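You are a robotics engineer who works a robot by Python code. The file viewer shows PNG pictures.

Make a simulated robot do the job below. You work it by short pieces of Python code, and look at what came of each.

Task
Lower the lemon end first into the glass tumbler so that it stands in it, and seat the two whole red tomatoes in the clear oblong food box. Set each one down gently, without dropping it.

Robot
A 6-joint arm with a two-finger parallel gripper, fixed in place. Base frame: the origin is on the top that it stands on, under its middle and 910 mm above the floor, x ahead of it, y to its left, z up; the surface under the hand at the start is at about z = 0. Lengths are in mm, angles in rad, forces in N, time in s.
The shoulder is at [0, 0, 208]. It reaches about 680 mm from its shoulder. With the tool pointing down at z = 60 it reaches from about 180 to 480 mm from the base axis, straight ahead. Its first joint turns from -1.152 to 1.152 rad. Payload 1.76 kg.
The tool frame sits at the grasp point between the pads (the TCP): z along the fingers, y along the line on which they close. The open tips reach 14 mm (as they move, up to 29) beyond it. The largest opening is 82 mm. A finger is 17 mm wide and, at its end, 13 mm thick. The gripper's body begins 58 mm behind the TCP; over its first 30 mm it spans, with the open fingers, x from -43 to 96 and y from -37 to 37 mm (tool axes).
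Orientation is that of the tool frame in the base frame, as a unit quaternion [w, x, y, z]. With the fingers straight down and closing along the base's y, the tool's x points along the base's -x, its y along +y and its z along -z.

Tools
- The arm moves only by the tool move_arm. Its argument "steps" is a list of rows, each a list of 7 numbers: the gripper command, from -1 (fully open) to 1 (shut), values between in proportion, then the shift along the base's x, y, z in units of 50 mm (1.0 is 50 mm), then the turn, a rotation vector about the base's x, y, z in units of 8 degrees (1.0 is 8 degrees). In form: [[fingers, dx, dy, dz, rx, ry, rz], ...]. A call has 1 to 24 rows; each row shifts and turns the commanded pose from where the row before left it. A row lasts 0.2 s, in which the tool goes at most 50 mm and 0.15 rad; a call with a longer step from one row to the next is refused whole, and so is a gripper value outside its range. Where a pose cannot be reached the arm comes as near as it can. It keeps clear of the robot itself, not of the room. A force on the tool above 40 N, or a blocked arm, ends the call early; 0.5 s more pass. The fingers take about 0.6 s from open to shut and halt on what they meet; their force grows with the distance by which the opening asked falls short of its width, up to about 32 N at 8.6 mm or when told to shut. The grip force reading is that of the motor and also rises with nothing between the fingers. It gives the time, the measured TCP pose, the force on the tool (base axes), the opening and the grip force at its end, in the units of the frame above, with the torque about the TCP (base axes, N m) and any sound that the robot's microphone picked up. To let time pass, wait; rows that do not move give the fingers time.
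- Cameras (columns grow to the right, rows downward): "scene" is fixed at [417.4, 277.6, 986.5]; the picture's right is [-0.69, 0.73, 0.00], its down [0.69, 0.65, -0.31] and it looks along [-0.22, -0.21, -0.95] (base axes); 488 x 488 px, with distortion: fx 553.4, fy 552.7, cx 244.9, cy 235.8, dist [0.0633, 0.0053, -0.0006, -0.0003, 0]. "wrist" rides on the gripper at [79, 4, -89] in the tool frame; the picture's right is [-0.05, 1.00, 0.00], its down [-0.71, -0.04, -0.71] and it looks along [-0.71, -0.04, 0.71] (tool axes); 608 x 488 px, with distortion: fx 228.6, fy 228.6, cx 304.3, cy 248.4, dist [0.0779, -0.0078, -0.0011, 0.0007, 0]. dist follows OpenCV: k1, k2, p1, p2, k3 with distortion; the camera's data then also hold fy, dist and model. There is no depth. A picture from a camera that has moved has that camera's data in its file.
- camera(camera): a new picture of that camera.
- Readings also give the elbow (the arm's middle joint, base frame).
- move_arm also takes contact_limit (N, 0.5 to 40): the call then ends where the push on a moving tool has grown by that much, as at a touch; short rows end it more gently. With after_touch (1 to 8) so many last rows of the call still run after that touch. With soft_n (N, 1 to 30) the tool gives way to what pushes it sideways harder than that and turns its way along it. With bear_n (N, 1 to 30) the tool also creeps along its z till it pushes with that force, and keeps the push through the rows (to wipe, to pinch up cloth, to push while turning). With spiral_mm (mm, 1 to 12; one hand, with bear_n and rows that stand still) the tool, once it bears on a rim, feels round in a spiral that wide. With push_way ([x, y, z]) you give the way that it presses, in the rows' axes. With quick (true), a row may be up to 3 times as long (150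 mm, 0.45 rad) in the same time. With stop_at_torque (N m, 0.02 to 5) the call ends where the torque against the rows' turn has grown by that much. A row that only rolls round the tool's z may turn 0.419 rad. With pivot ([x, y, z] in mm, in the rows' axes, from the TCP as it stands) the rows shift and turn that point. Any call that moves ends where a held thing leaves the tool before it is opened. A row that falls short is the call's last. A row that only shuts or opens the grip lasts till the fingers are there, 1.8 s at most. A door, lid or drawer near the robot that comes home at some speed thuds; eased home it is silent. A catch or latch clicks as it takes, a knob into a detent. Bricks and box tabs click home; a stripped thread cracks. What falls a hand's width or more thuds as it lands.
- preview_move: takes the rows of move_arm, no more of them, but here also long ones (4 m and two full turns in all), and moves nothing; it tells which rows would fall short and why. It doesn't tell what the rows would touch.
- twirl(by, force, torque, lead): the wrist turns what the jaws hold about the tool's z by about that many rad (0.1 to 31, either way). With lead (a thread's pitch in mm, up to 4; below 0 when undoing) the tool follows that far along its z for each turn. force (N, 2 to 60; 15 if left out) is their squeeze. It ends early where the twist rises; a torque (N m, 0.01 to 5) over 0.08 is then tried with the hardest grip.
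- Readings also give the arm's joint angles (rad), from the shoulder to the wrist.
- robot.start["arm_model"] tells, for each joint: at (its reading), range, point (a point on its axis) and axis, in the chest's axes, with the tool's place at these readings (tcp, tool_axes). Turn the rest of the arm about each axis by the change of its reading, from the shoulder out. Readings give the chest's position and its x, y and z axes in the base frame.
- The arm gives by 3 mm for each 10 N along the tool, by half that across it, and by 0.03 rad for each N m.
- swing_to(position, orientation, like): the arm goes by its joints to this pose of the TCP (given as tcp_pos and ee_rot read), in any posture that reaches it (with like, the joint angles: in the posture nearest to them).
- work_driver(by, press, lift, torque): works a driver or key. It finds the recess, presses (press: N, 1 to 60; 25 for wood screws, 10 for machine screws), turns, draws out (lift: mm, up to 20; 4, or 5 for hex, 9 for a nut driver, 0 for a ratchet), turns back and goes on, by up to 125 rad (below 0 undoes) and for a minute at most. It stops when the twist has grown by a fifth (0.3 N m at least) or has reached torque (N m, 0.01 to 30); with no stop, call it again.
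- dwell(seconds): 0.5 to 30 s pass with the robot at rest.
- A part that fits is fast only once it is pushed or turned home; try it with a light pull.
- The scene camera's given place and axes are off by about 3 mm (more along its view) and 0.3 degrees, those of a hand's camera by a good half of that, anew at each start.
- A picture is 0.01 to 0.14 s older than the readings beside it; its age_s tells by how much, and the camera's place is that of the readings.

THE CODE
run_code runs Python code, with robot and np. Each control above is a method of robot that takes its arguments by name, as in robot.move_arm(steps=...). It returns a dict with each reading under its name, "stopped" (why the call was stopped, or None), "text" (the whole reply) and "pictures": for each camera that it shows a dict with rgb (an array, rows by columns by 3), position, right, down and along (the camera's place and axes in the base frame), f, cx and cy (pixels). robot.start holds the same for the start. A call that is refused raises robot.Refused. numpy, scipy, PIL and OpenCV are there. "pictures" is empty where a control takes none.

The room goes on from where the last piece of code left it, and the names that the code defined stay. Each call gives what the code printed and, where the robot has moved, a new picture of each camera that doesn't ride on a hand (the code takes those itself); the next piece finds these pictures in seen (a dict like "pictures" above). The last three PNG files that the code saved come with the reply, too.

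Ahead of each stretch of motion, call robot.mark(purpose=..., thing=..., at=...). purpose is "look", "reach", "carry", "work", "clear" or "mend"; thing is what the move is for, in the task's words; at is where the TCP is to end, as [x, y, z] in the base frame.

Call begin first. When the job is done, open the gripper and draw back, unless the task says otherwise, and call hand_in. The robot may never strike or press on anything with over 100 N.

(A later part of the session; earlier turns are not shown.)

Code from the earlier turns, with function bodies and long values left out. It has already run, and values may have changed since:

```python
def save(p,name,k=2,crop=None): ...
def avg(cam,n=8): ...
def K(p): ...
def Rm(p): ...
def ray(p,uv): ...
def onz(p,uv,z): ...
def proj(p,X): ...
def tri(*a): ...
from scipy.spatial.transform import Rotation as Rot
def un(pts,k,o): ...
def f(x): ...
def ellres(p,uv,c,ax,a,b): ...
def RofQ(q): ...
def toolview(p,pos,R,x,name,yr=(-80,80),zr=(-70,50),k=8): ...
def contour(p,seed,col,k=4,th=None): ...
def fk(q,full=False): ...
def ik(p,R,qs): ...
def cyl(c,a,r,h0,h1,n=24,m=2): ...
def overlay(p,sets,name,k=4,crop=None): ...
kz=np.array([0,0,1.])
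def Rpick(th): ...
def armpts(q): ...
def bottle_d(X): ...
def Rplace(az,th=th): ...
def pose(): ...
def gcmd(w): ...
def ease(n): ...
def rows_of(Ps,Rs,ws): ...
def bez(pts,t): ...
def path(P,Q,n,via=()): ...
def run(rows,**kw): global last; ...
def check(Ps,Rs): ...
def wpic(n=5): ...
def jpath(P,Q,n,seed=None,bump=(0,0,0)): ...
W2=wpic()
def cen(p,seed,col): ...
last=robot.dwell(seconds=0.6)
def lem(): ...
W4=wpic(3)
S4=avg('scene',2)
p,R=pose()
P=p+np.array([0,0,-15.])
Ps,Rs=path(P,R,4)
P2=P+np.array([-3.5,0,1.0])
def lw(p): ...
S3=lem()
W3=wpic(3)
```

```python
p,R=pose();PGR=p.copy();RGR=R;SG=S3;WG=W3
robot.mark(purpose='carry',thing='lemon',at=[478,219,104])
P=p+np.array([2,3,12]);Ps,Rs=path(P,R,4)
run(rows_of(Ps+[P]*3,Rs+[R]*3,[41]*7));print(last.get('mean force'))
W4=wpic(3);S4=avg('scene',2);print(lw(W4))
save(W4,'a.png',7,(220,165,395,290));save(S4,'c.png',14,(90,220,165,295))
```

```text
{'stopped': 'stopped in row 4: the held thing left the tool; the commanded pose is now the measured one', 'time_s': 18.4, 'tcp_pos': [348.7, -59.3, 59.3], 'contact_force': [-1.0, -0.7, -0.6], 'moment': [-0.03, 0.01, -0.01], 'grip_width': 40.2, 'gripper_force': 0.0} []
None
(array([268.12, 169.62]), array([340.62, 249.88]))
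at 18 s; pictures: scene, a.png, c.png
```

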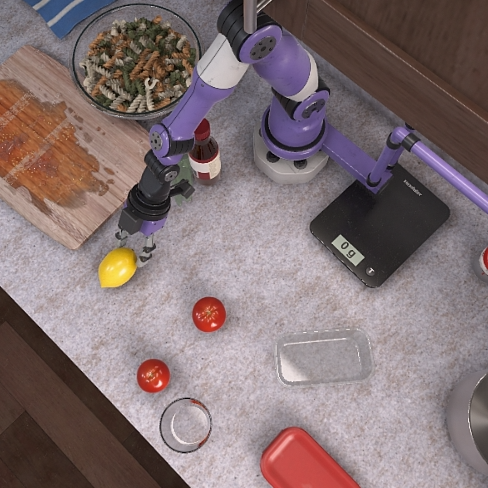

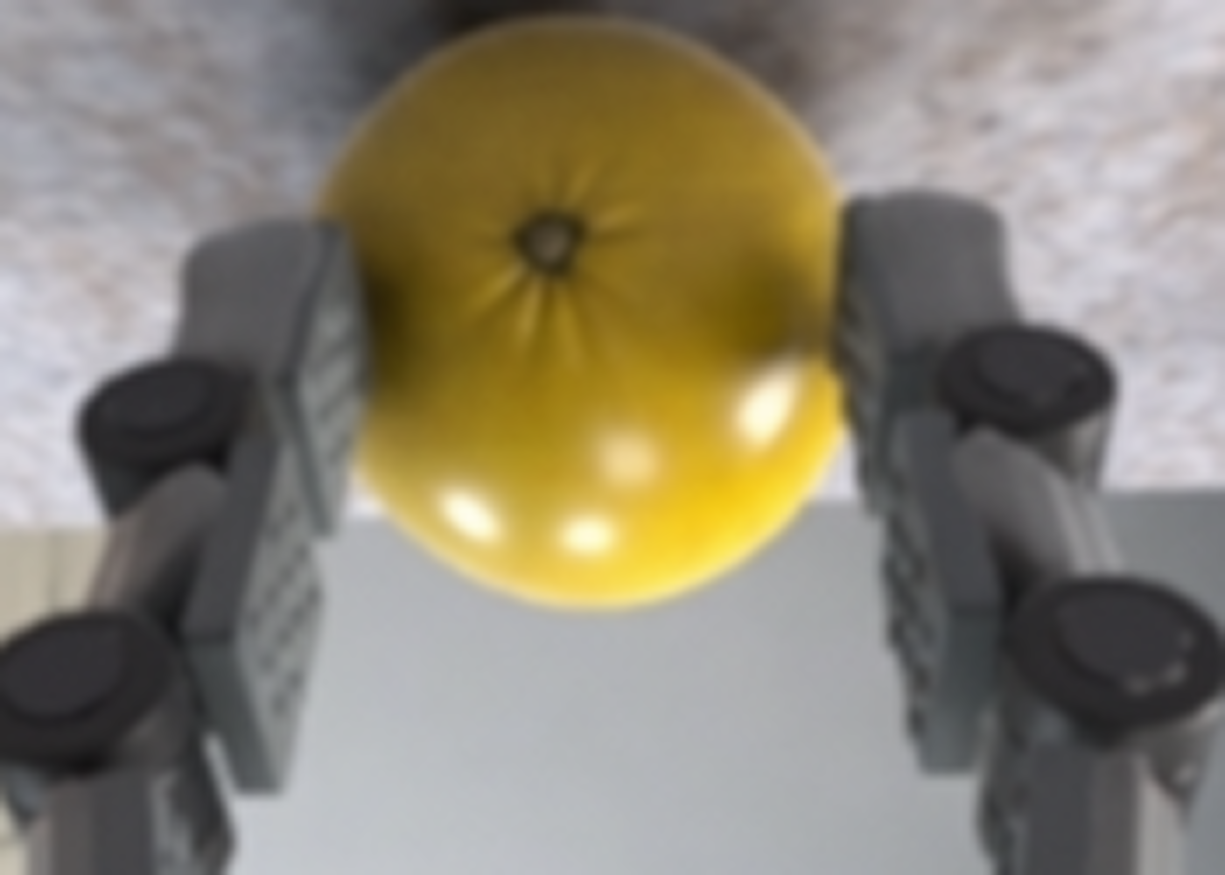

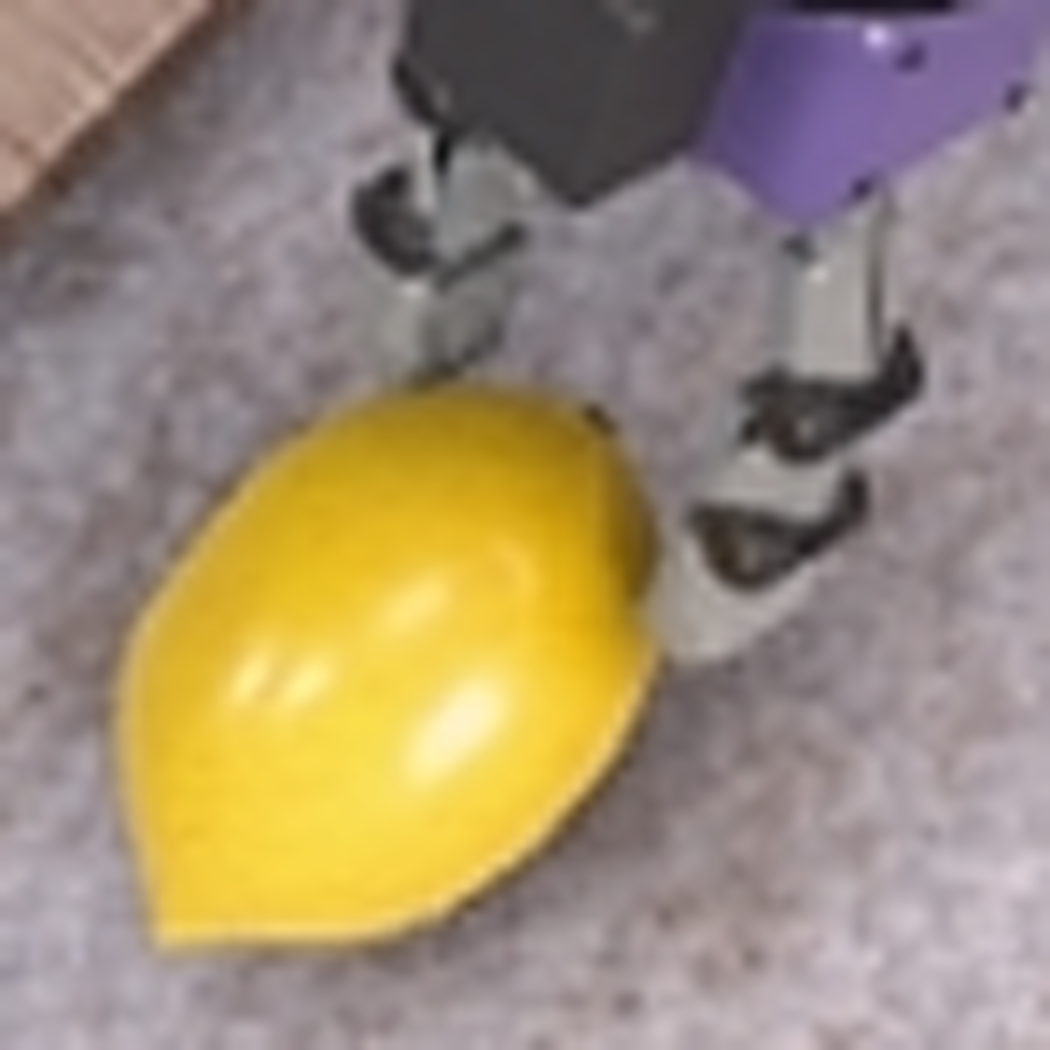

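```python
S4=avg('scene',6);W4=wpic(4)
c=onz(S4,[cen(S4,(118,267),'y')],26)[0];print(c)
stem,e=tri((S4,un((597,415),14,(90,220))),(W4,un((550,240),7,(220,165))));print(stem,e)
tip=onz(S4,[un((163,941),14,(90,220))],15.5)[0];print(tip,np.linalg.norm(tip-stem))
d=tip-stem;print('yaw',np.arctan2(d[1],d[0]),np.arctan2(*(c-stem)[[1,0]]))
p,R=pose();print(R.as_matrix())
save(S4,'c.png',14,(90,220,165,295))
```

```text
[391.82 -60.36  26.  ]
[351.59 -61.83  36.3 ] [array([0., 0.]), array([-0.2,  0.1])]
[435.57 -57.98  15.5 ] 86.61066743870134
yaw 0.04575940414769088 0.03659388223477079
[[-0.85 -0.01  0.53]
 [-0.01  1.    0.01]
 [-0.53  0.   -0.85]]
at 18 s; pictures: c.png
```

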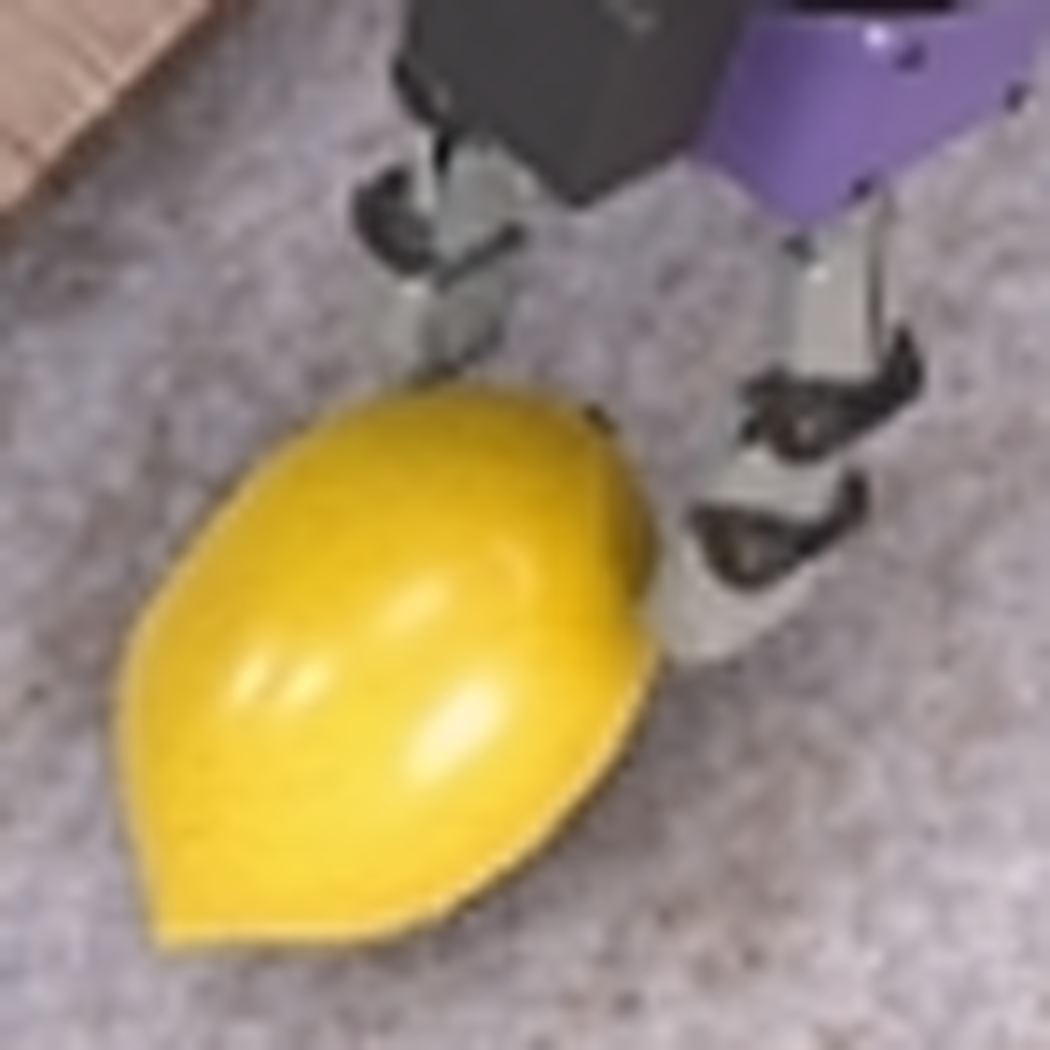

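```python
p,R=pose();PG=np.array([358.0,-62.0,46.3]);RP=Rot.from_rotvec([0,0,.035])*R
robot.mark(purpose='mend',thing='lemon',at=PG.tolist())
Ps,Rs=path(PG,RP,4)
run(rows_of([p]+Ps,[R]+Rs,[56]*5))
S3=avg('scene',3);c=onz(S3,[cen(S3,(118,267),'y')],26)[0];p,R=pose();print(c,'rel',(c[0]-p[0])*.972+p[2]*.233+.6)
W3=wpic(3);print(lw(W3))
save(W3,'a.png',7,(220,165,395,290));save(S3,'c.png',14,(90,220,165,295))
```

```text
{'stopped': None, 'time_s': 20.1, 'tcp_pos': [358.9, -62.0, 45.6], 'contact_force': [-0.2, 0.6, 0.8], 'moment': [0.02, -0.02, 0.01], 'grip_width': 55.9, 'gripper_force': 0.0} []
[391.54 -60.22  26.  ] rel 42.947521556353074
(array([264.88, 180.88]), array([347.12, 265.62]))
at 20 s; pictures: scene, a.png, c.png
```

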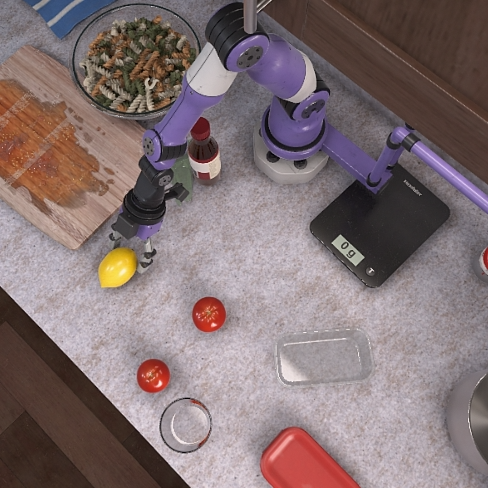

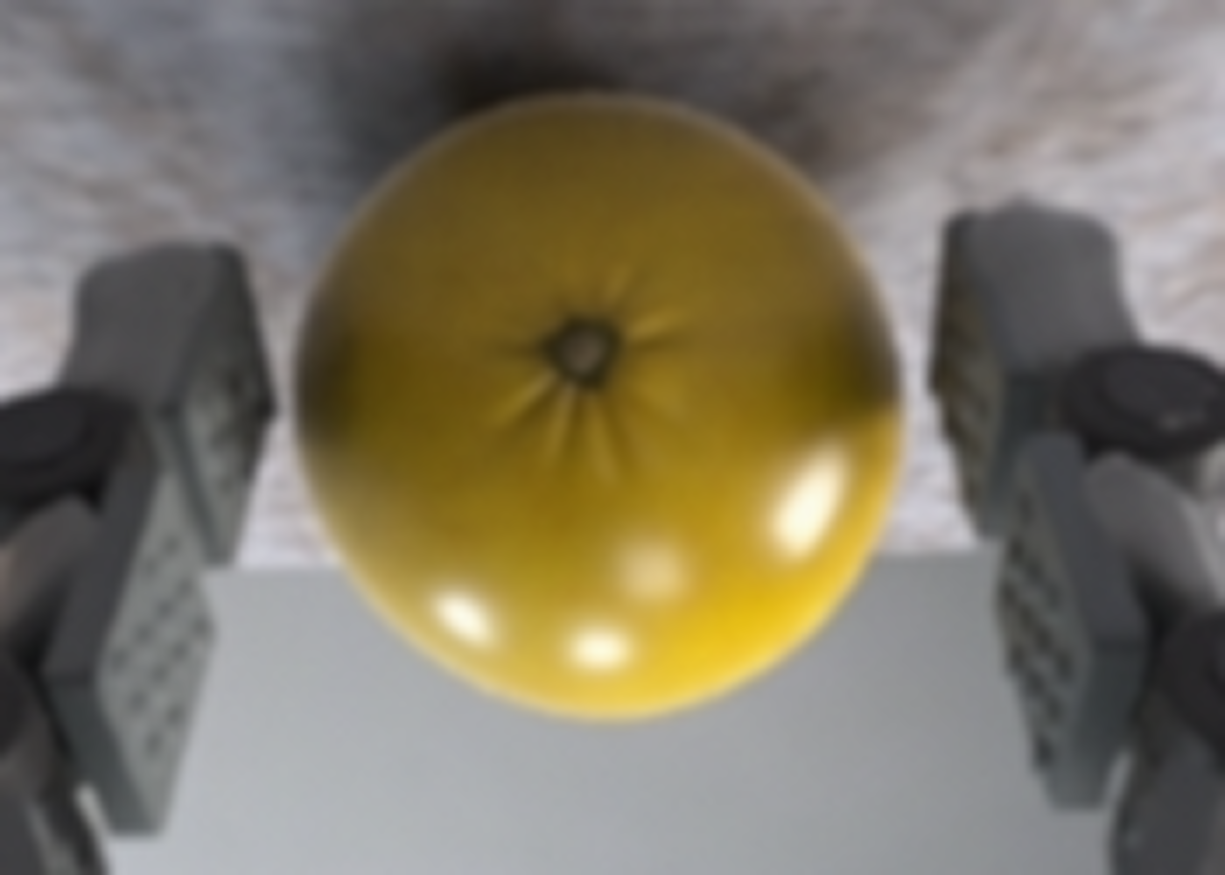

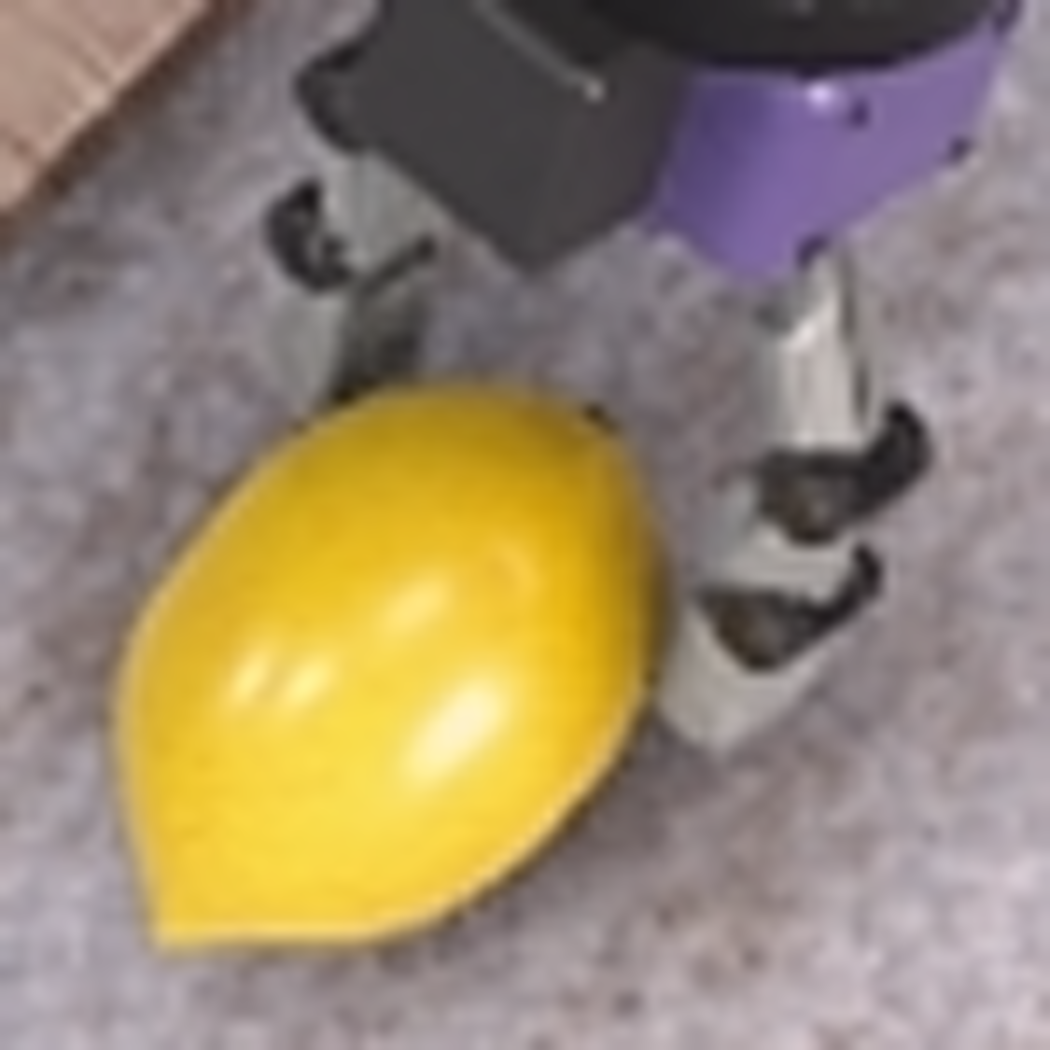

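```python
run([[gcmd(51.5),-0.8/50,0,0.3/50,0,0,0],[gcmd(48),0,0,0,0,0,0],[gcmd(44),0,0,0,0,0,0],[gcmd(44),0,0,0,0,0,0]])
S3=avg('scene',3);c=onz(S3,[cen(S3,(118,267),'y')],26)[0];p,R=pose();print(c,'rel',(c[0]-p[0])*.972+p[2]*.233+.6)
W3=wpic(3);print(lw(W3))
save(W3,'a.png',7,(220,165,395,290));save(S3,'c.png',14,(88,225,163,300))
```

```text
{'stopped': None, 'time_s': 21.6, 'tcp_pos': [358.9, -62.0, 45.9], 'contact_force': [-2.2, 0.5, 2.1], 'moment': [0.01, -0.03, 0.03], 'grip_width': 49.3, 'gripper_force': 15.7} []
[391.96 -59.9   26.  ] rel 43.4243390040802
(array([267.12, 180.62]), array([347.88, 265.12]))
at 22 s; pictures: scene, a.png, c.png
```

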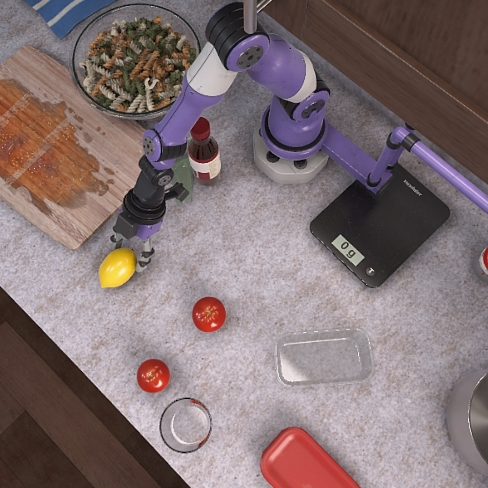

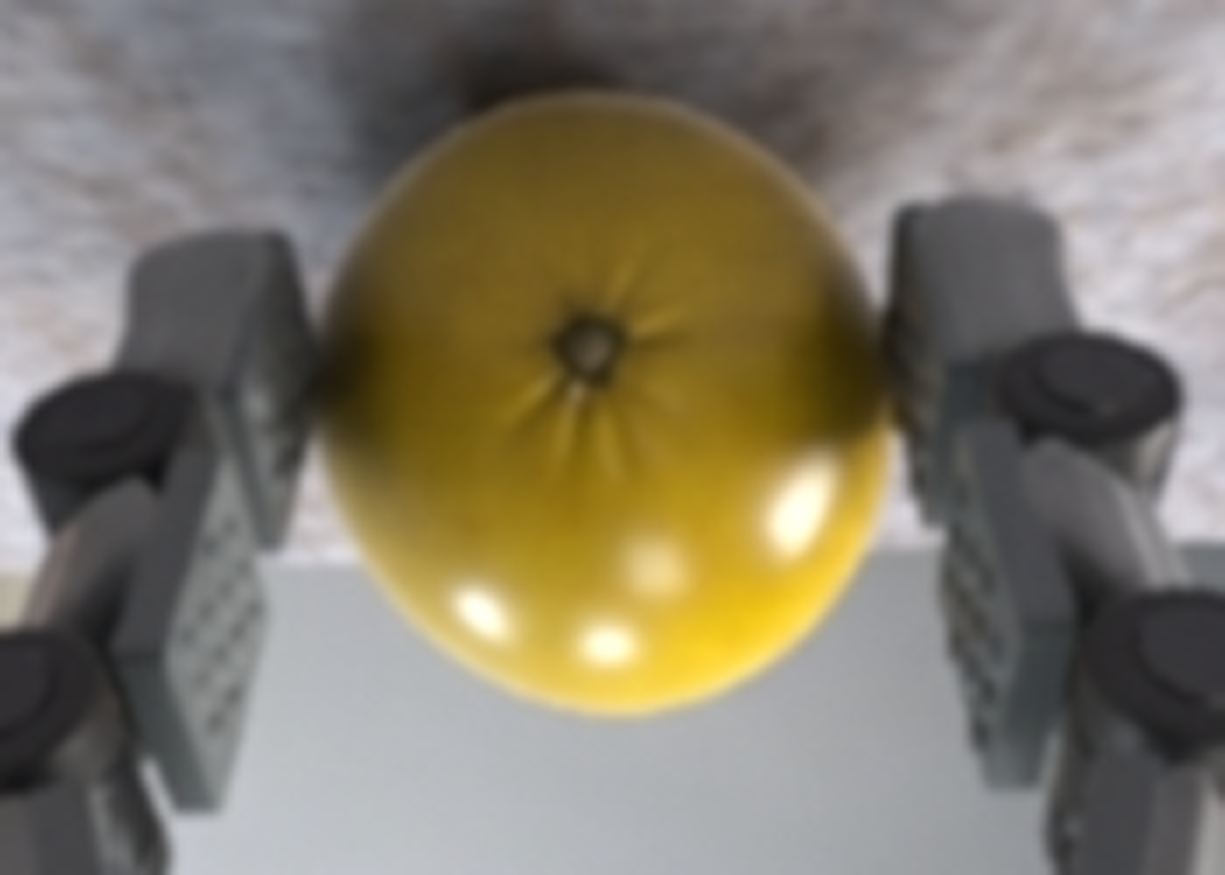

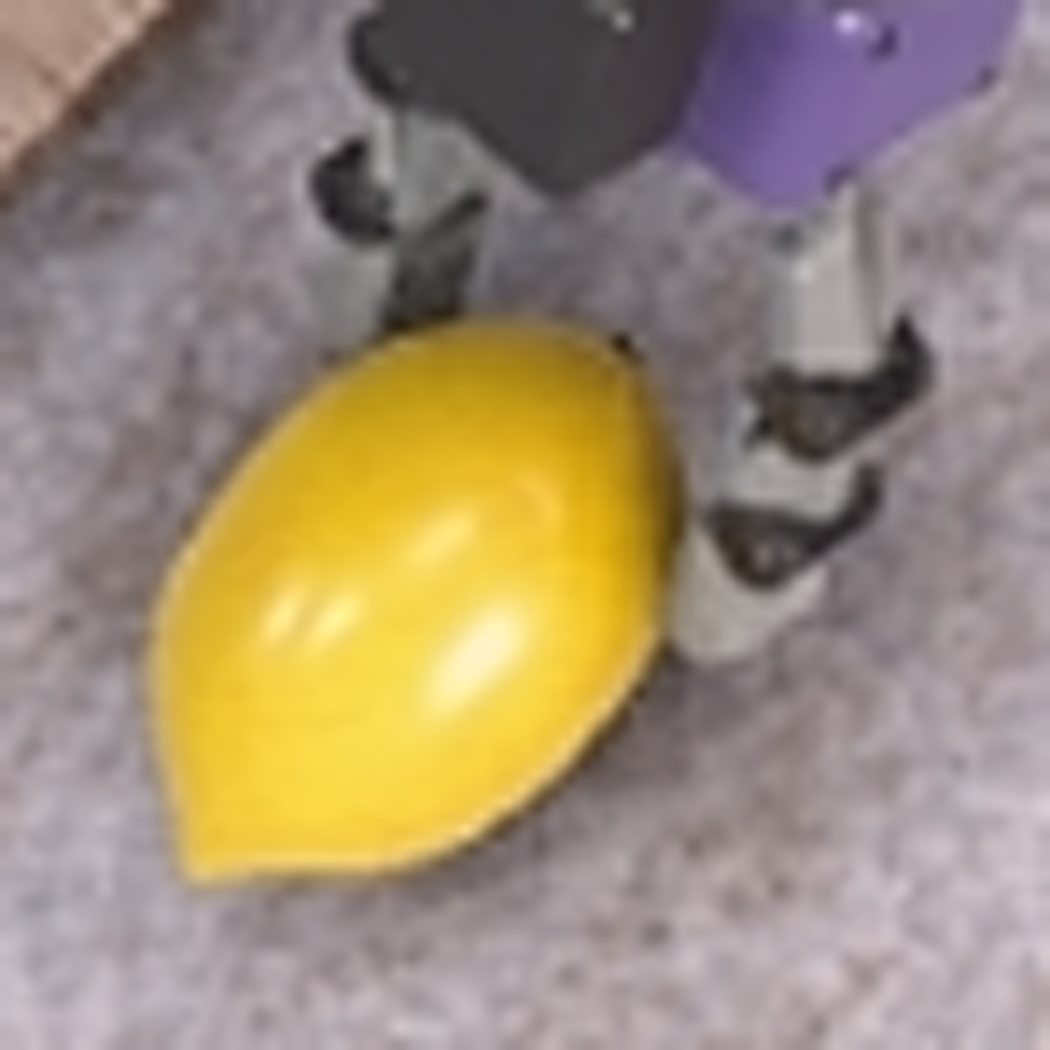

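```python
p,R=pose();PGR=p.copy();RGR=R;WG=W3
sh=np.array([.4,.3,0])
stem_t=R.inv().apply(stem+sh-p);tip_t=R.inv().apply(tip+sh-p);cen_t=R.inv().apply(np.array([391.96,-59.9,26.3])-p)
ax_t=(tip_t-stem_t)/np.linalg.norm(tip_t-stem_t);print(stem_t,cen_t,tip_t,ax_t)
def Rup(az):
    R0=Rplace(az,np.arccos(ax_t[2]));a=R0.apply(ax_t);return Rot.from_rotvec(np.cross(a,-kz))*R0
RU=Rup(np.radians(3));print(RU.apply(ax_t))
PU=np.array([490,220,103.])-RU.apply(tip_t)
qa,_=ik(p,R,np.array(last['joint angles']));qb,e=ik(PU,RU,np.array([-.6,.5,0,1.5,.4,.3,-2.7]));print(PU,qa,qb,e)
def trap(n,r=3):
    v=np.minimum(1,np.minimum(np.arange(n)+.7,n-np.arange(n)-.3)/r);return np.cumsum(v)/v.sum()
def lowest(Q): 
    a=Q.apply(ax_t);return max(np.hypot(40*a[2],28*np.sqrt(1-a[2]**2)),-45*a[2])
c0=p+R.apply(cen_t);Ps=[];Rs=[]
for t in trap(19):
    Q=fk(qa+(qb-qa)*t*.76)[1]
    c=np.array([c0[0]+12*t,c0[1]+75*t,lowest(Q)-2.5+20*(1-np.exp(-t*8))+4*t])
    Ps.append(c-Q.apply(cen_t));Rs.append(Q)
check(Ps,Rs);rows=rows_of(Ps,Rs,[44]*19);A=np.array(rows)
print(np.linalg.norm(A[:,4:],axis=1)*np.radians(8),np.array(Ps),Rs[-1].apply(ax_t))
q=qa;lo=[]
for P,Q in zip(Ps,Rs):
    q,_=ik(P,Q,q);lo.append(min(min(v[:,2].min() for v in armpts(q).values()),(Q.apply([[x,y,25] for x in(-9,9) for y in(-38,38)])+P)[:,2].min()))
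print(np.array(lo));print(robot.preview_move(steps=rows)['text'])
```

```text
[10.92  0.78  4.5 ] [-17.74   0.44  34.16] [-49.42   0.48  66.64] [-0.7  -0.    0.72]
[-0.  0. -1.]
[479.   220.19 185.23] [ 0.29  0.4   0.    2.19 -0.18  0.02 -0.29] [-0.61  0.67  0.    1.19  0.45  0.54 -2.96] 2.1163664054063288e-05
ikerr 0.0 bottle 46 maxdq [0.02 0.02 0.   0.   0.02 0.01 0.14] end [-0.04  0.28  0.    2.17  0.05 -0.02 -2.47]
[0.04 0.09 0.15 0.16 0.16 0.16 0.16 0.15 0.15 0.15 0.15 0.15 0.15 0.14
 0.14 0.14 0.12 0.08 0.03] [[359.12 -61.55  48.15]
 [359.74 -60.42  52.7 ]
 [360.94 -58.55  58.09]
 [362.57 -56.31  62.38]
 [364.46 -53.83  65.65]
 [366.58 -51.07  68.39]
 [368.87 -48.    70.88]
 [371.29 -44.58  73.29]
 [373.8  -40.8   75.7 ]
 [376.33 -36.66  78.14]
 [378.84 -32.17  80.61]
 [381.29 -27.32  83.09]
 [383.65 -22.15  85.52]
 [385.86 -16.69  87.88]
 [387.91 -10.96  90.12]
 [389.77  -5.01  93.34]
 [391.27   0.51  95.98]
 [392.13   4.05  97.47]
 [392.46   5.52  98.05]] [ 0.05  0.4  -0.91]
[21.45 24.02 26.45 27.77 28.45 29.04 29.88 31.15 32.95 35.32 37.9  39.74
 42.03 44.73 47.78 52.25 56.34 58.92 59.97]
every row is in reach
at 22 s; pictures: scene
```

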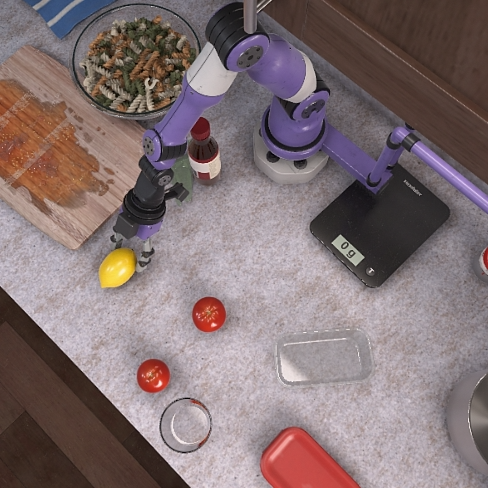

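```python
RU=Rup(np.radians(-10));PU=np.array([490,220,103.])-RU.apply(tip_t)
qb,e=ik(PU,RU,qb);print(qb,e,ik(PU-80*kz,RU,qb))
Ps=[];Rs=[]
for t in trap(21):
    Q=fk(qa+(qb-qa)*t*.78)[1]
    c=np.array([c0[0]+12*t,c0[1]+75*t,lowest(Q)-2.5+14*(1-np.exp(-t*12))+5*t])
    Ps.append(c-Q.apply(cen_t));Rs.append(Q)
m,em=check(Ps,Rs);rows=rows_of(Ps,Rs,[44]*21);print((np.linalg.norm(np.array(rows)[:,4:],axis=1)*np.radians(8)).max())
assert m>15 and em<1
robot.mark(purpose='carry',thing='lemon',at=(PU-80*kz).tolist())
run(rows)
W5=wpic(3);S5=avg('scene',3);print(lw(WG),lw(W5))
save(W5,'w.png',2);save(S5,'c.png',6,(80,190,240,350))
```

```text
[-0.7   0.83  0.    0.92  0.76  0.67 -2.96] 2.9753896858446898e-05 (array([-0.69,  0.92,  0.  ,  1.11,  0.64,  0.46, -2.76]), np.float64(1.5037760594573042e-05))
ikerr 0.0 bottle 47 maxdq [0.03 0.02 0.   0.   0.03 0.01 0.13] end [-0.22  0.32  0.    2.17  0.31 -0.03 -2.29]
0.15046484719996817
{'stopped': None, 'time_s': 26.1, 'tcp_pos': [389.5, 10.9, 93.5], 'contact_force': [-0.2, -0.1, -0.6], 'moment': [-0.02, 0.03, -0.01], 'grip_width': 49.3, 'gripper_force': 15.7} []
(array([267.12, 180.62]), array([347.88, 265.12])) (array([262.38, 179.38]), array([344.12, 264.88]))
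at 26 s; pictures: scene, w.png, c.png
```

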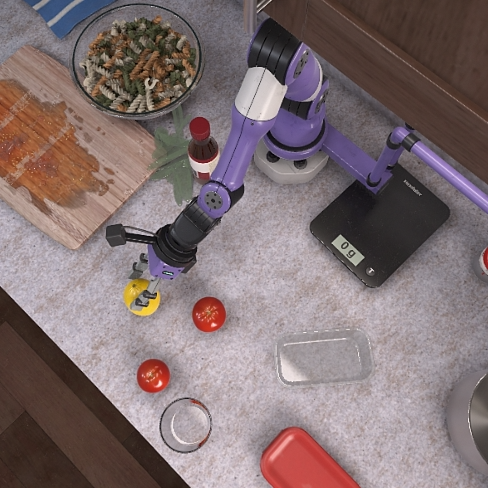

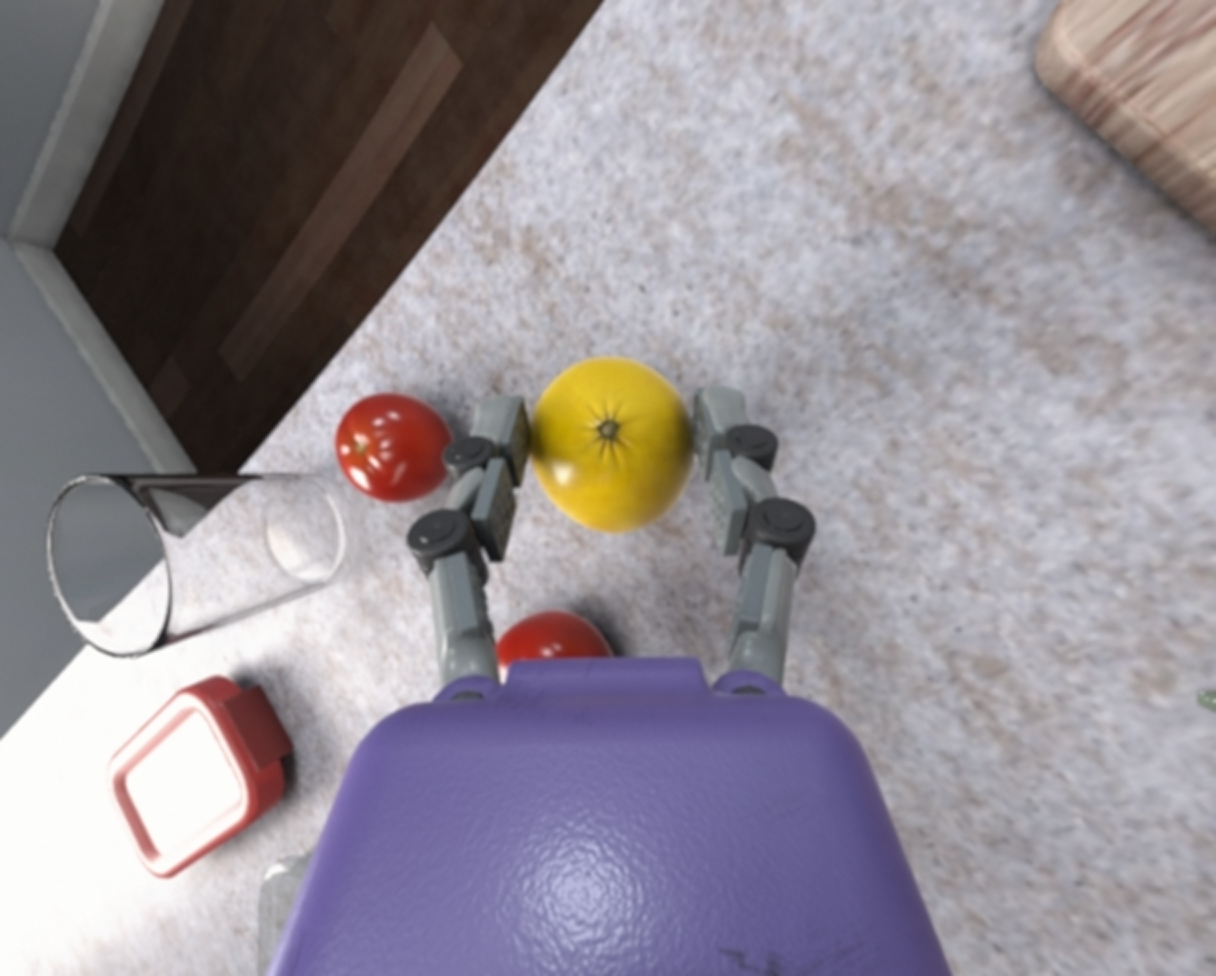

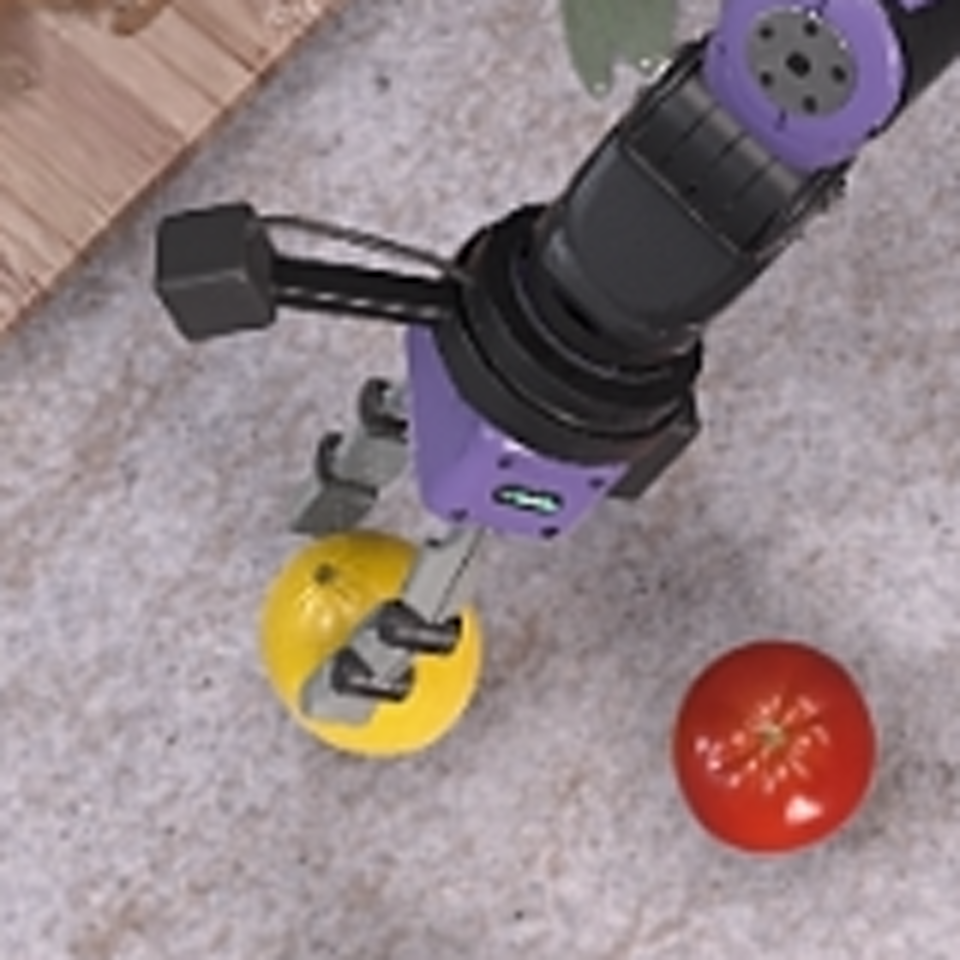

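```python
p,R=pose()
RU=Rup(np.radians(-4));RT=Rot.from_rotvec(RU.apply([0,1,0])*0.06)*RU
print(RU.apply([0,0,1]),RT.apply([0,0,1]))
PU=np.array([490,220,103.+45])-RT.apply(cen_t)
Ps,Rs=path(PU,RT,15,via=[p+[15,45,85],PU+[-40,-95,12]])
m,em=check(Ps,Rs);print(np.array([P+Q.apply(tip_t) for P,Q in zip(Ps,Rs)]))
rows=rows_of(Ps,Rs,[44]*15);t=robot.preview_move(steps=rows)['text'];print(t)
assert 'every row' in t and em<1
robot.mark(purpose='carry',thing='lemon',at=(PU-80*kz).tolist())
run(rows)
W6=wpic(5);S6=avg('scene',4)
save(W6,'w.png',2);save(S6,'c.png',7,(110,330,270,488))
overlay(W6,[cyl([490.2,220.3,0],kz,38.8,91,91,m=1,n=40),cyl([490.2,220.3,0],kz,29.5,9,9,m=1,n=40)],'a.png',7,(220,150,395,290))
```

```text
[ 0.69 -0.05 -0.72] [ 0.74 -0.05 -0.67]
ikerr 0.0 bottle 120 maxdq [0.05 0.07 0.   0.11 0.03 0.06 0.06] end [-0.68  0.71  0.    1.17  0.61  0.5  -2.9 ]
[[408.02  31.04  17.46]
 [409.33  34.91  25.14]
 [411.68  41.51  36.73]
 [415.3   50.97  50.64]
 [420.36  63.37  65.11]
 [426.93  78.65  78.53]
 [434.92  96.49  89.68]
 [444.05 116.33  97.9 ]
 [453.86 137.3  103.06]
 [463.75 158.28 105.52]
 [473.05 177.99 105.98]
 [481.11 195.1  105.23]
 [487.33 208.35 104.05]
 [491.26 216.74 103.07]
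 [492.6  219.62 102.7 ]]
every row is in reach
{'stopped': None, 'time_s': 29.4, 'tcp_pos': [476.6, 222.4, 186.0], 'contact_force': [0.3, -0.3, -2.1], 'moment': [0.01, 0.0, 0.03], 'grip_width': 49.3, 'gripper_force': 15.4} []
at 29 s; pictures: scene, w.png, c.png, a.png
```

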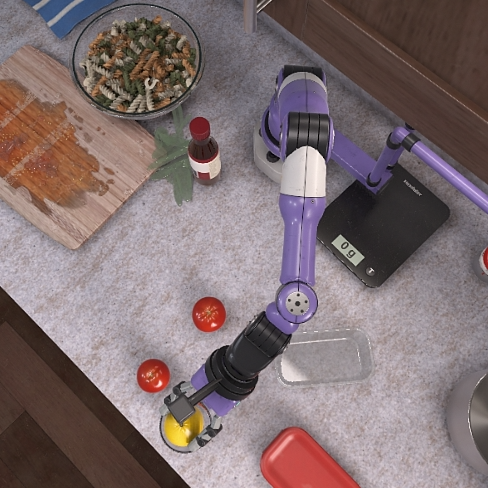

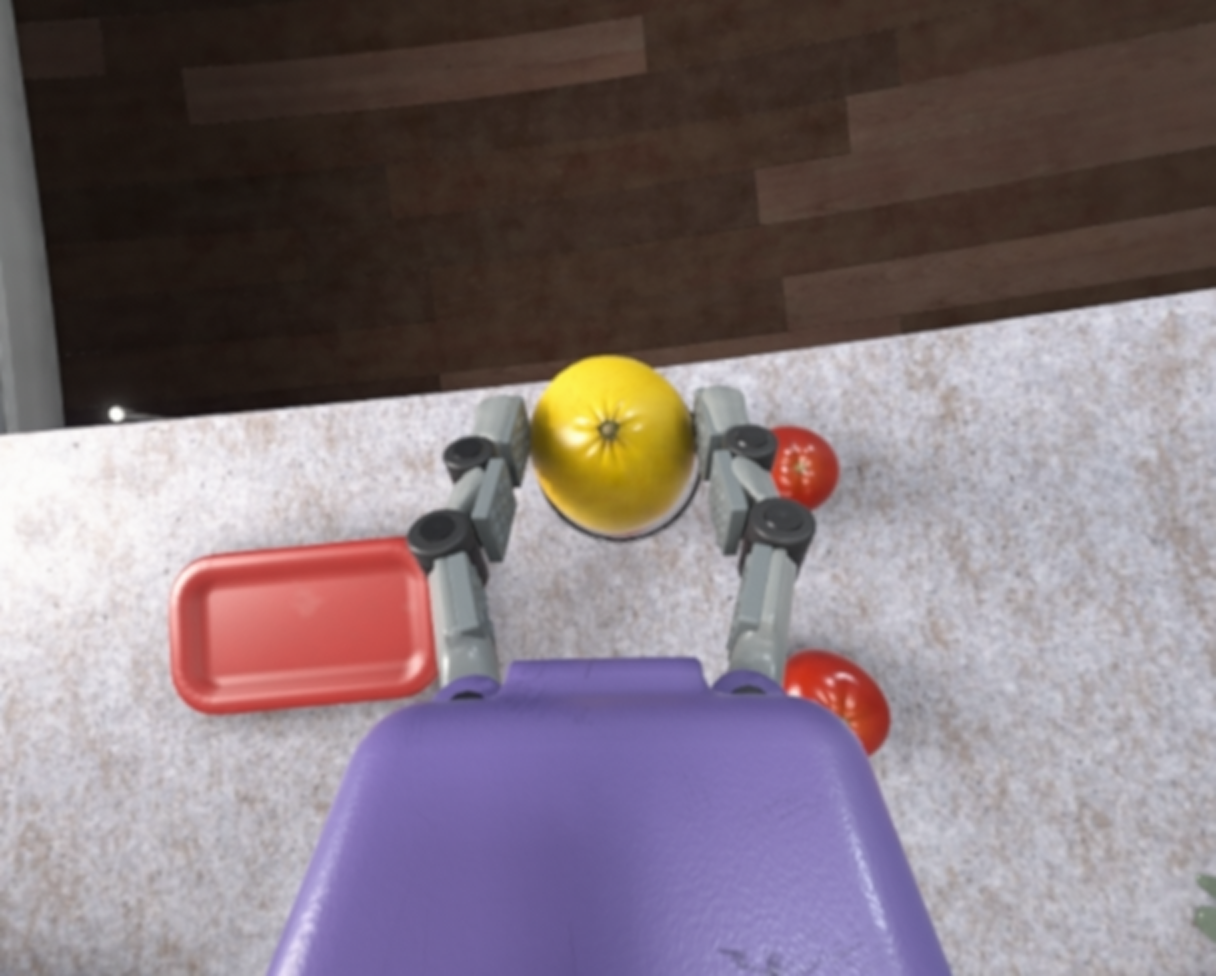

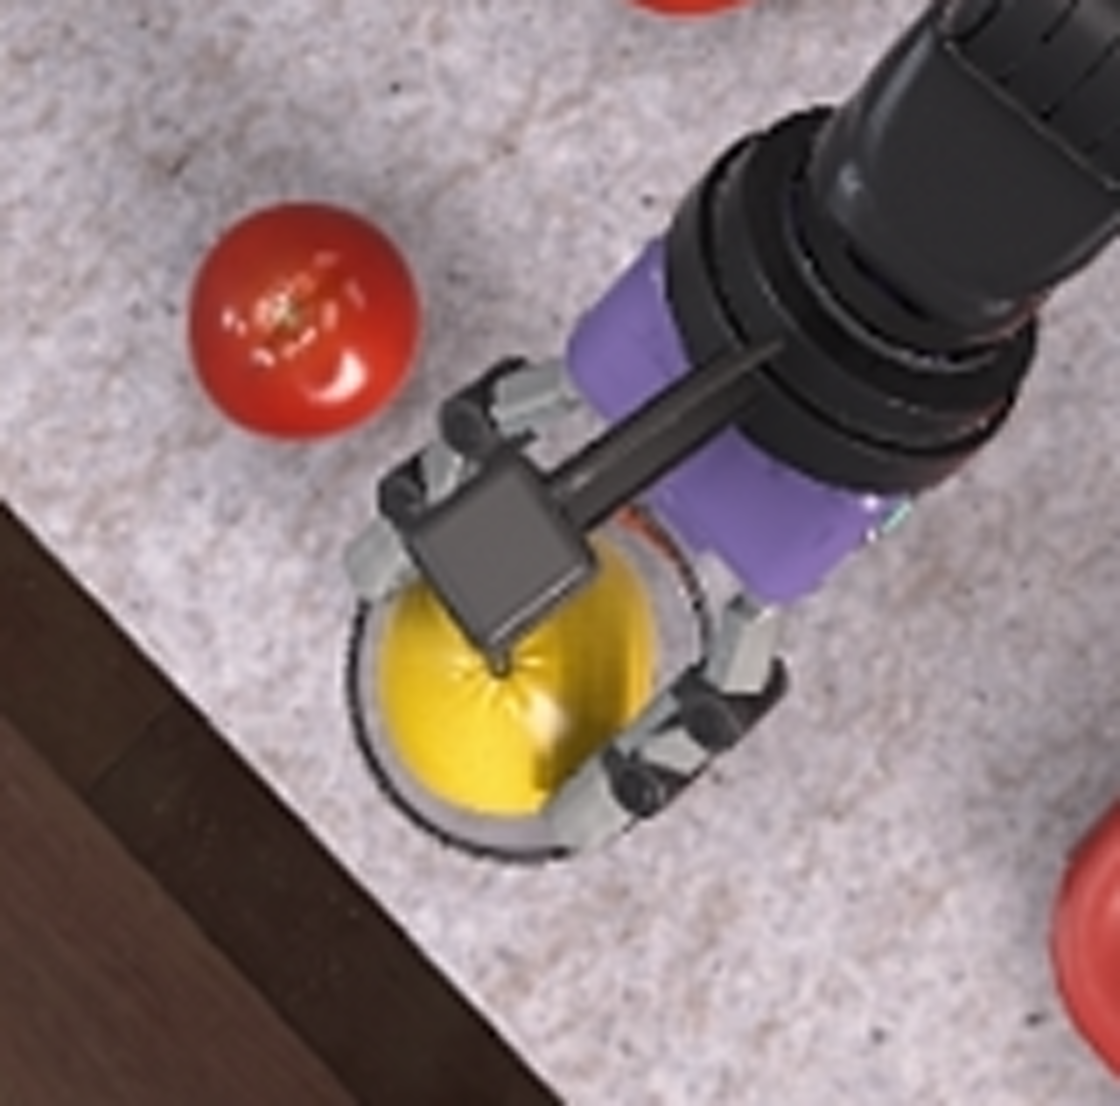

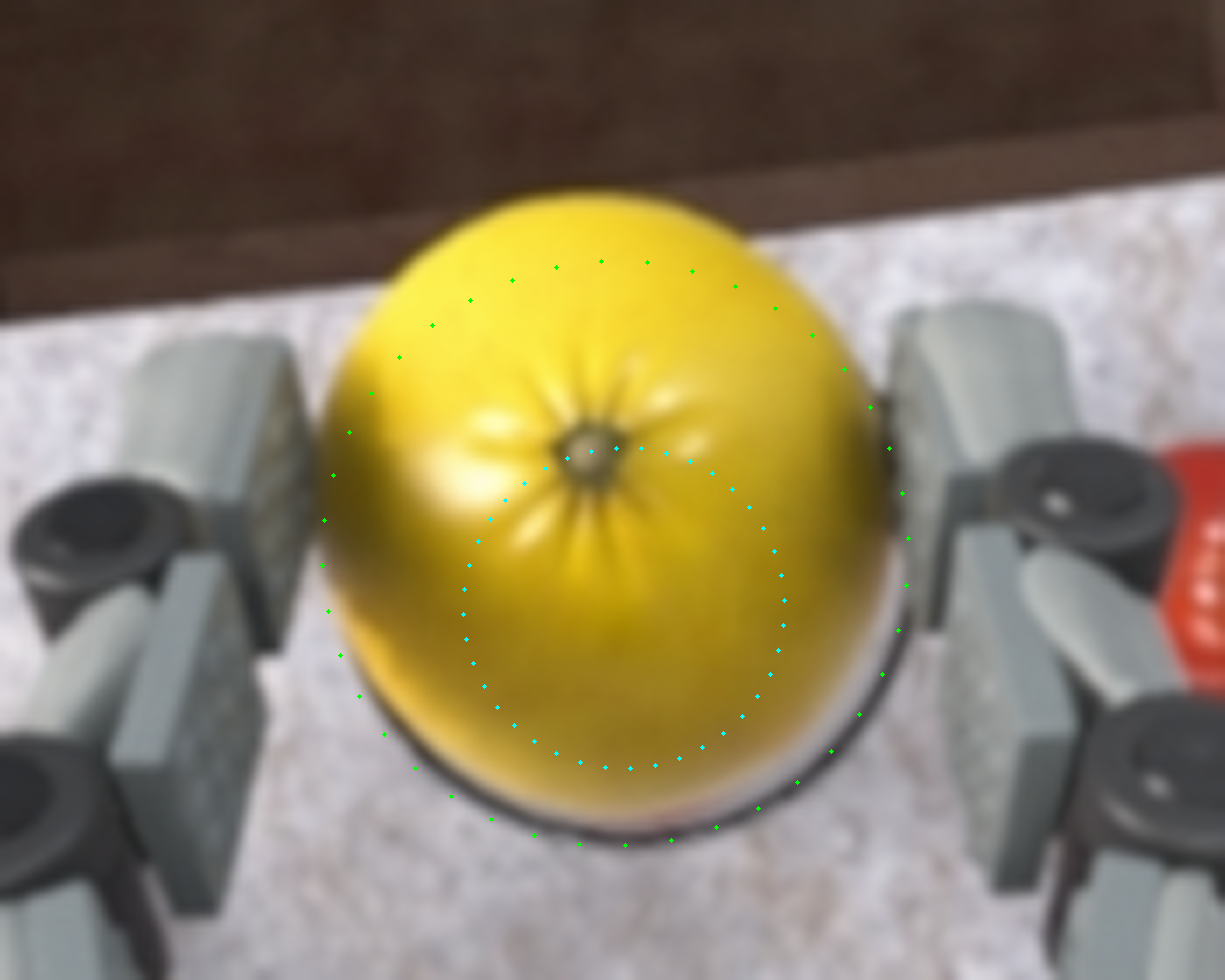

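```python
CORN=np.array([-8.5,-.4,25.])
P=np.array([491.3,219.3,101])-RU.apply(CORN)
Ps,Rs=path(P,RU,8);check(Ps,Rs)
run(rows_of(Ps+[P],Rs+[RU],[44]*9))
p,R=pose();print('corner',p+R.apply(CORN),'tip',p+R.apply(tip_t),R.apply([0,1,0]))
W7=wpic(5);S7=avg('scene',4)
save(S7,'c.png',11,(140,375,235,470))
overlay(W7,[cyl([491,219.3,0],kz,38.8,91,91,m=1,n=40)],'a.png',7,(220,140,395,300))
```

```text
ikerr 0.0 bottle 224 maxdq [0.01 0.02 0.   0.01 0.02 0.02 0.02] end [-0.65  0.81  0.    1.21  0.53  0.43 -2.82]
{'stopped': None, 'time_s': 31.3, 'tcp_pos': [480.8, 219.6, 123.5], 'contact_force': [0.2, -0.5, -0.1], 'moment': [-0.03, 0.01, 0.01], 'grip_width': 49.3, 'gripper_force': 15.0} []
corner [492.13 219.12  99.65] tip [491.75 217.95  41.28] [-0.07 -1.    0.01]
at 31 s; pictures: scene, c.png, a.png
```

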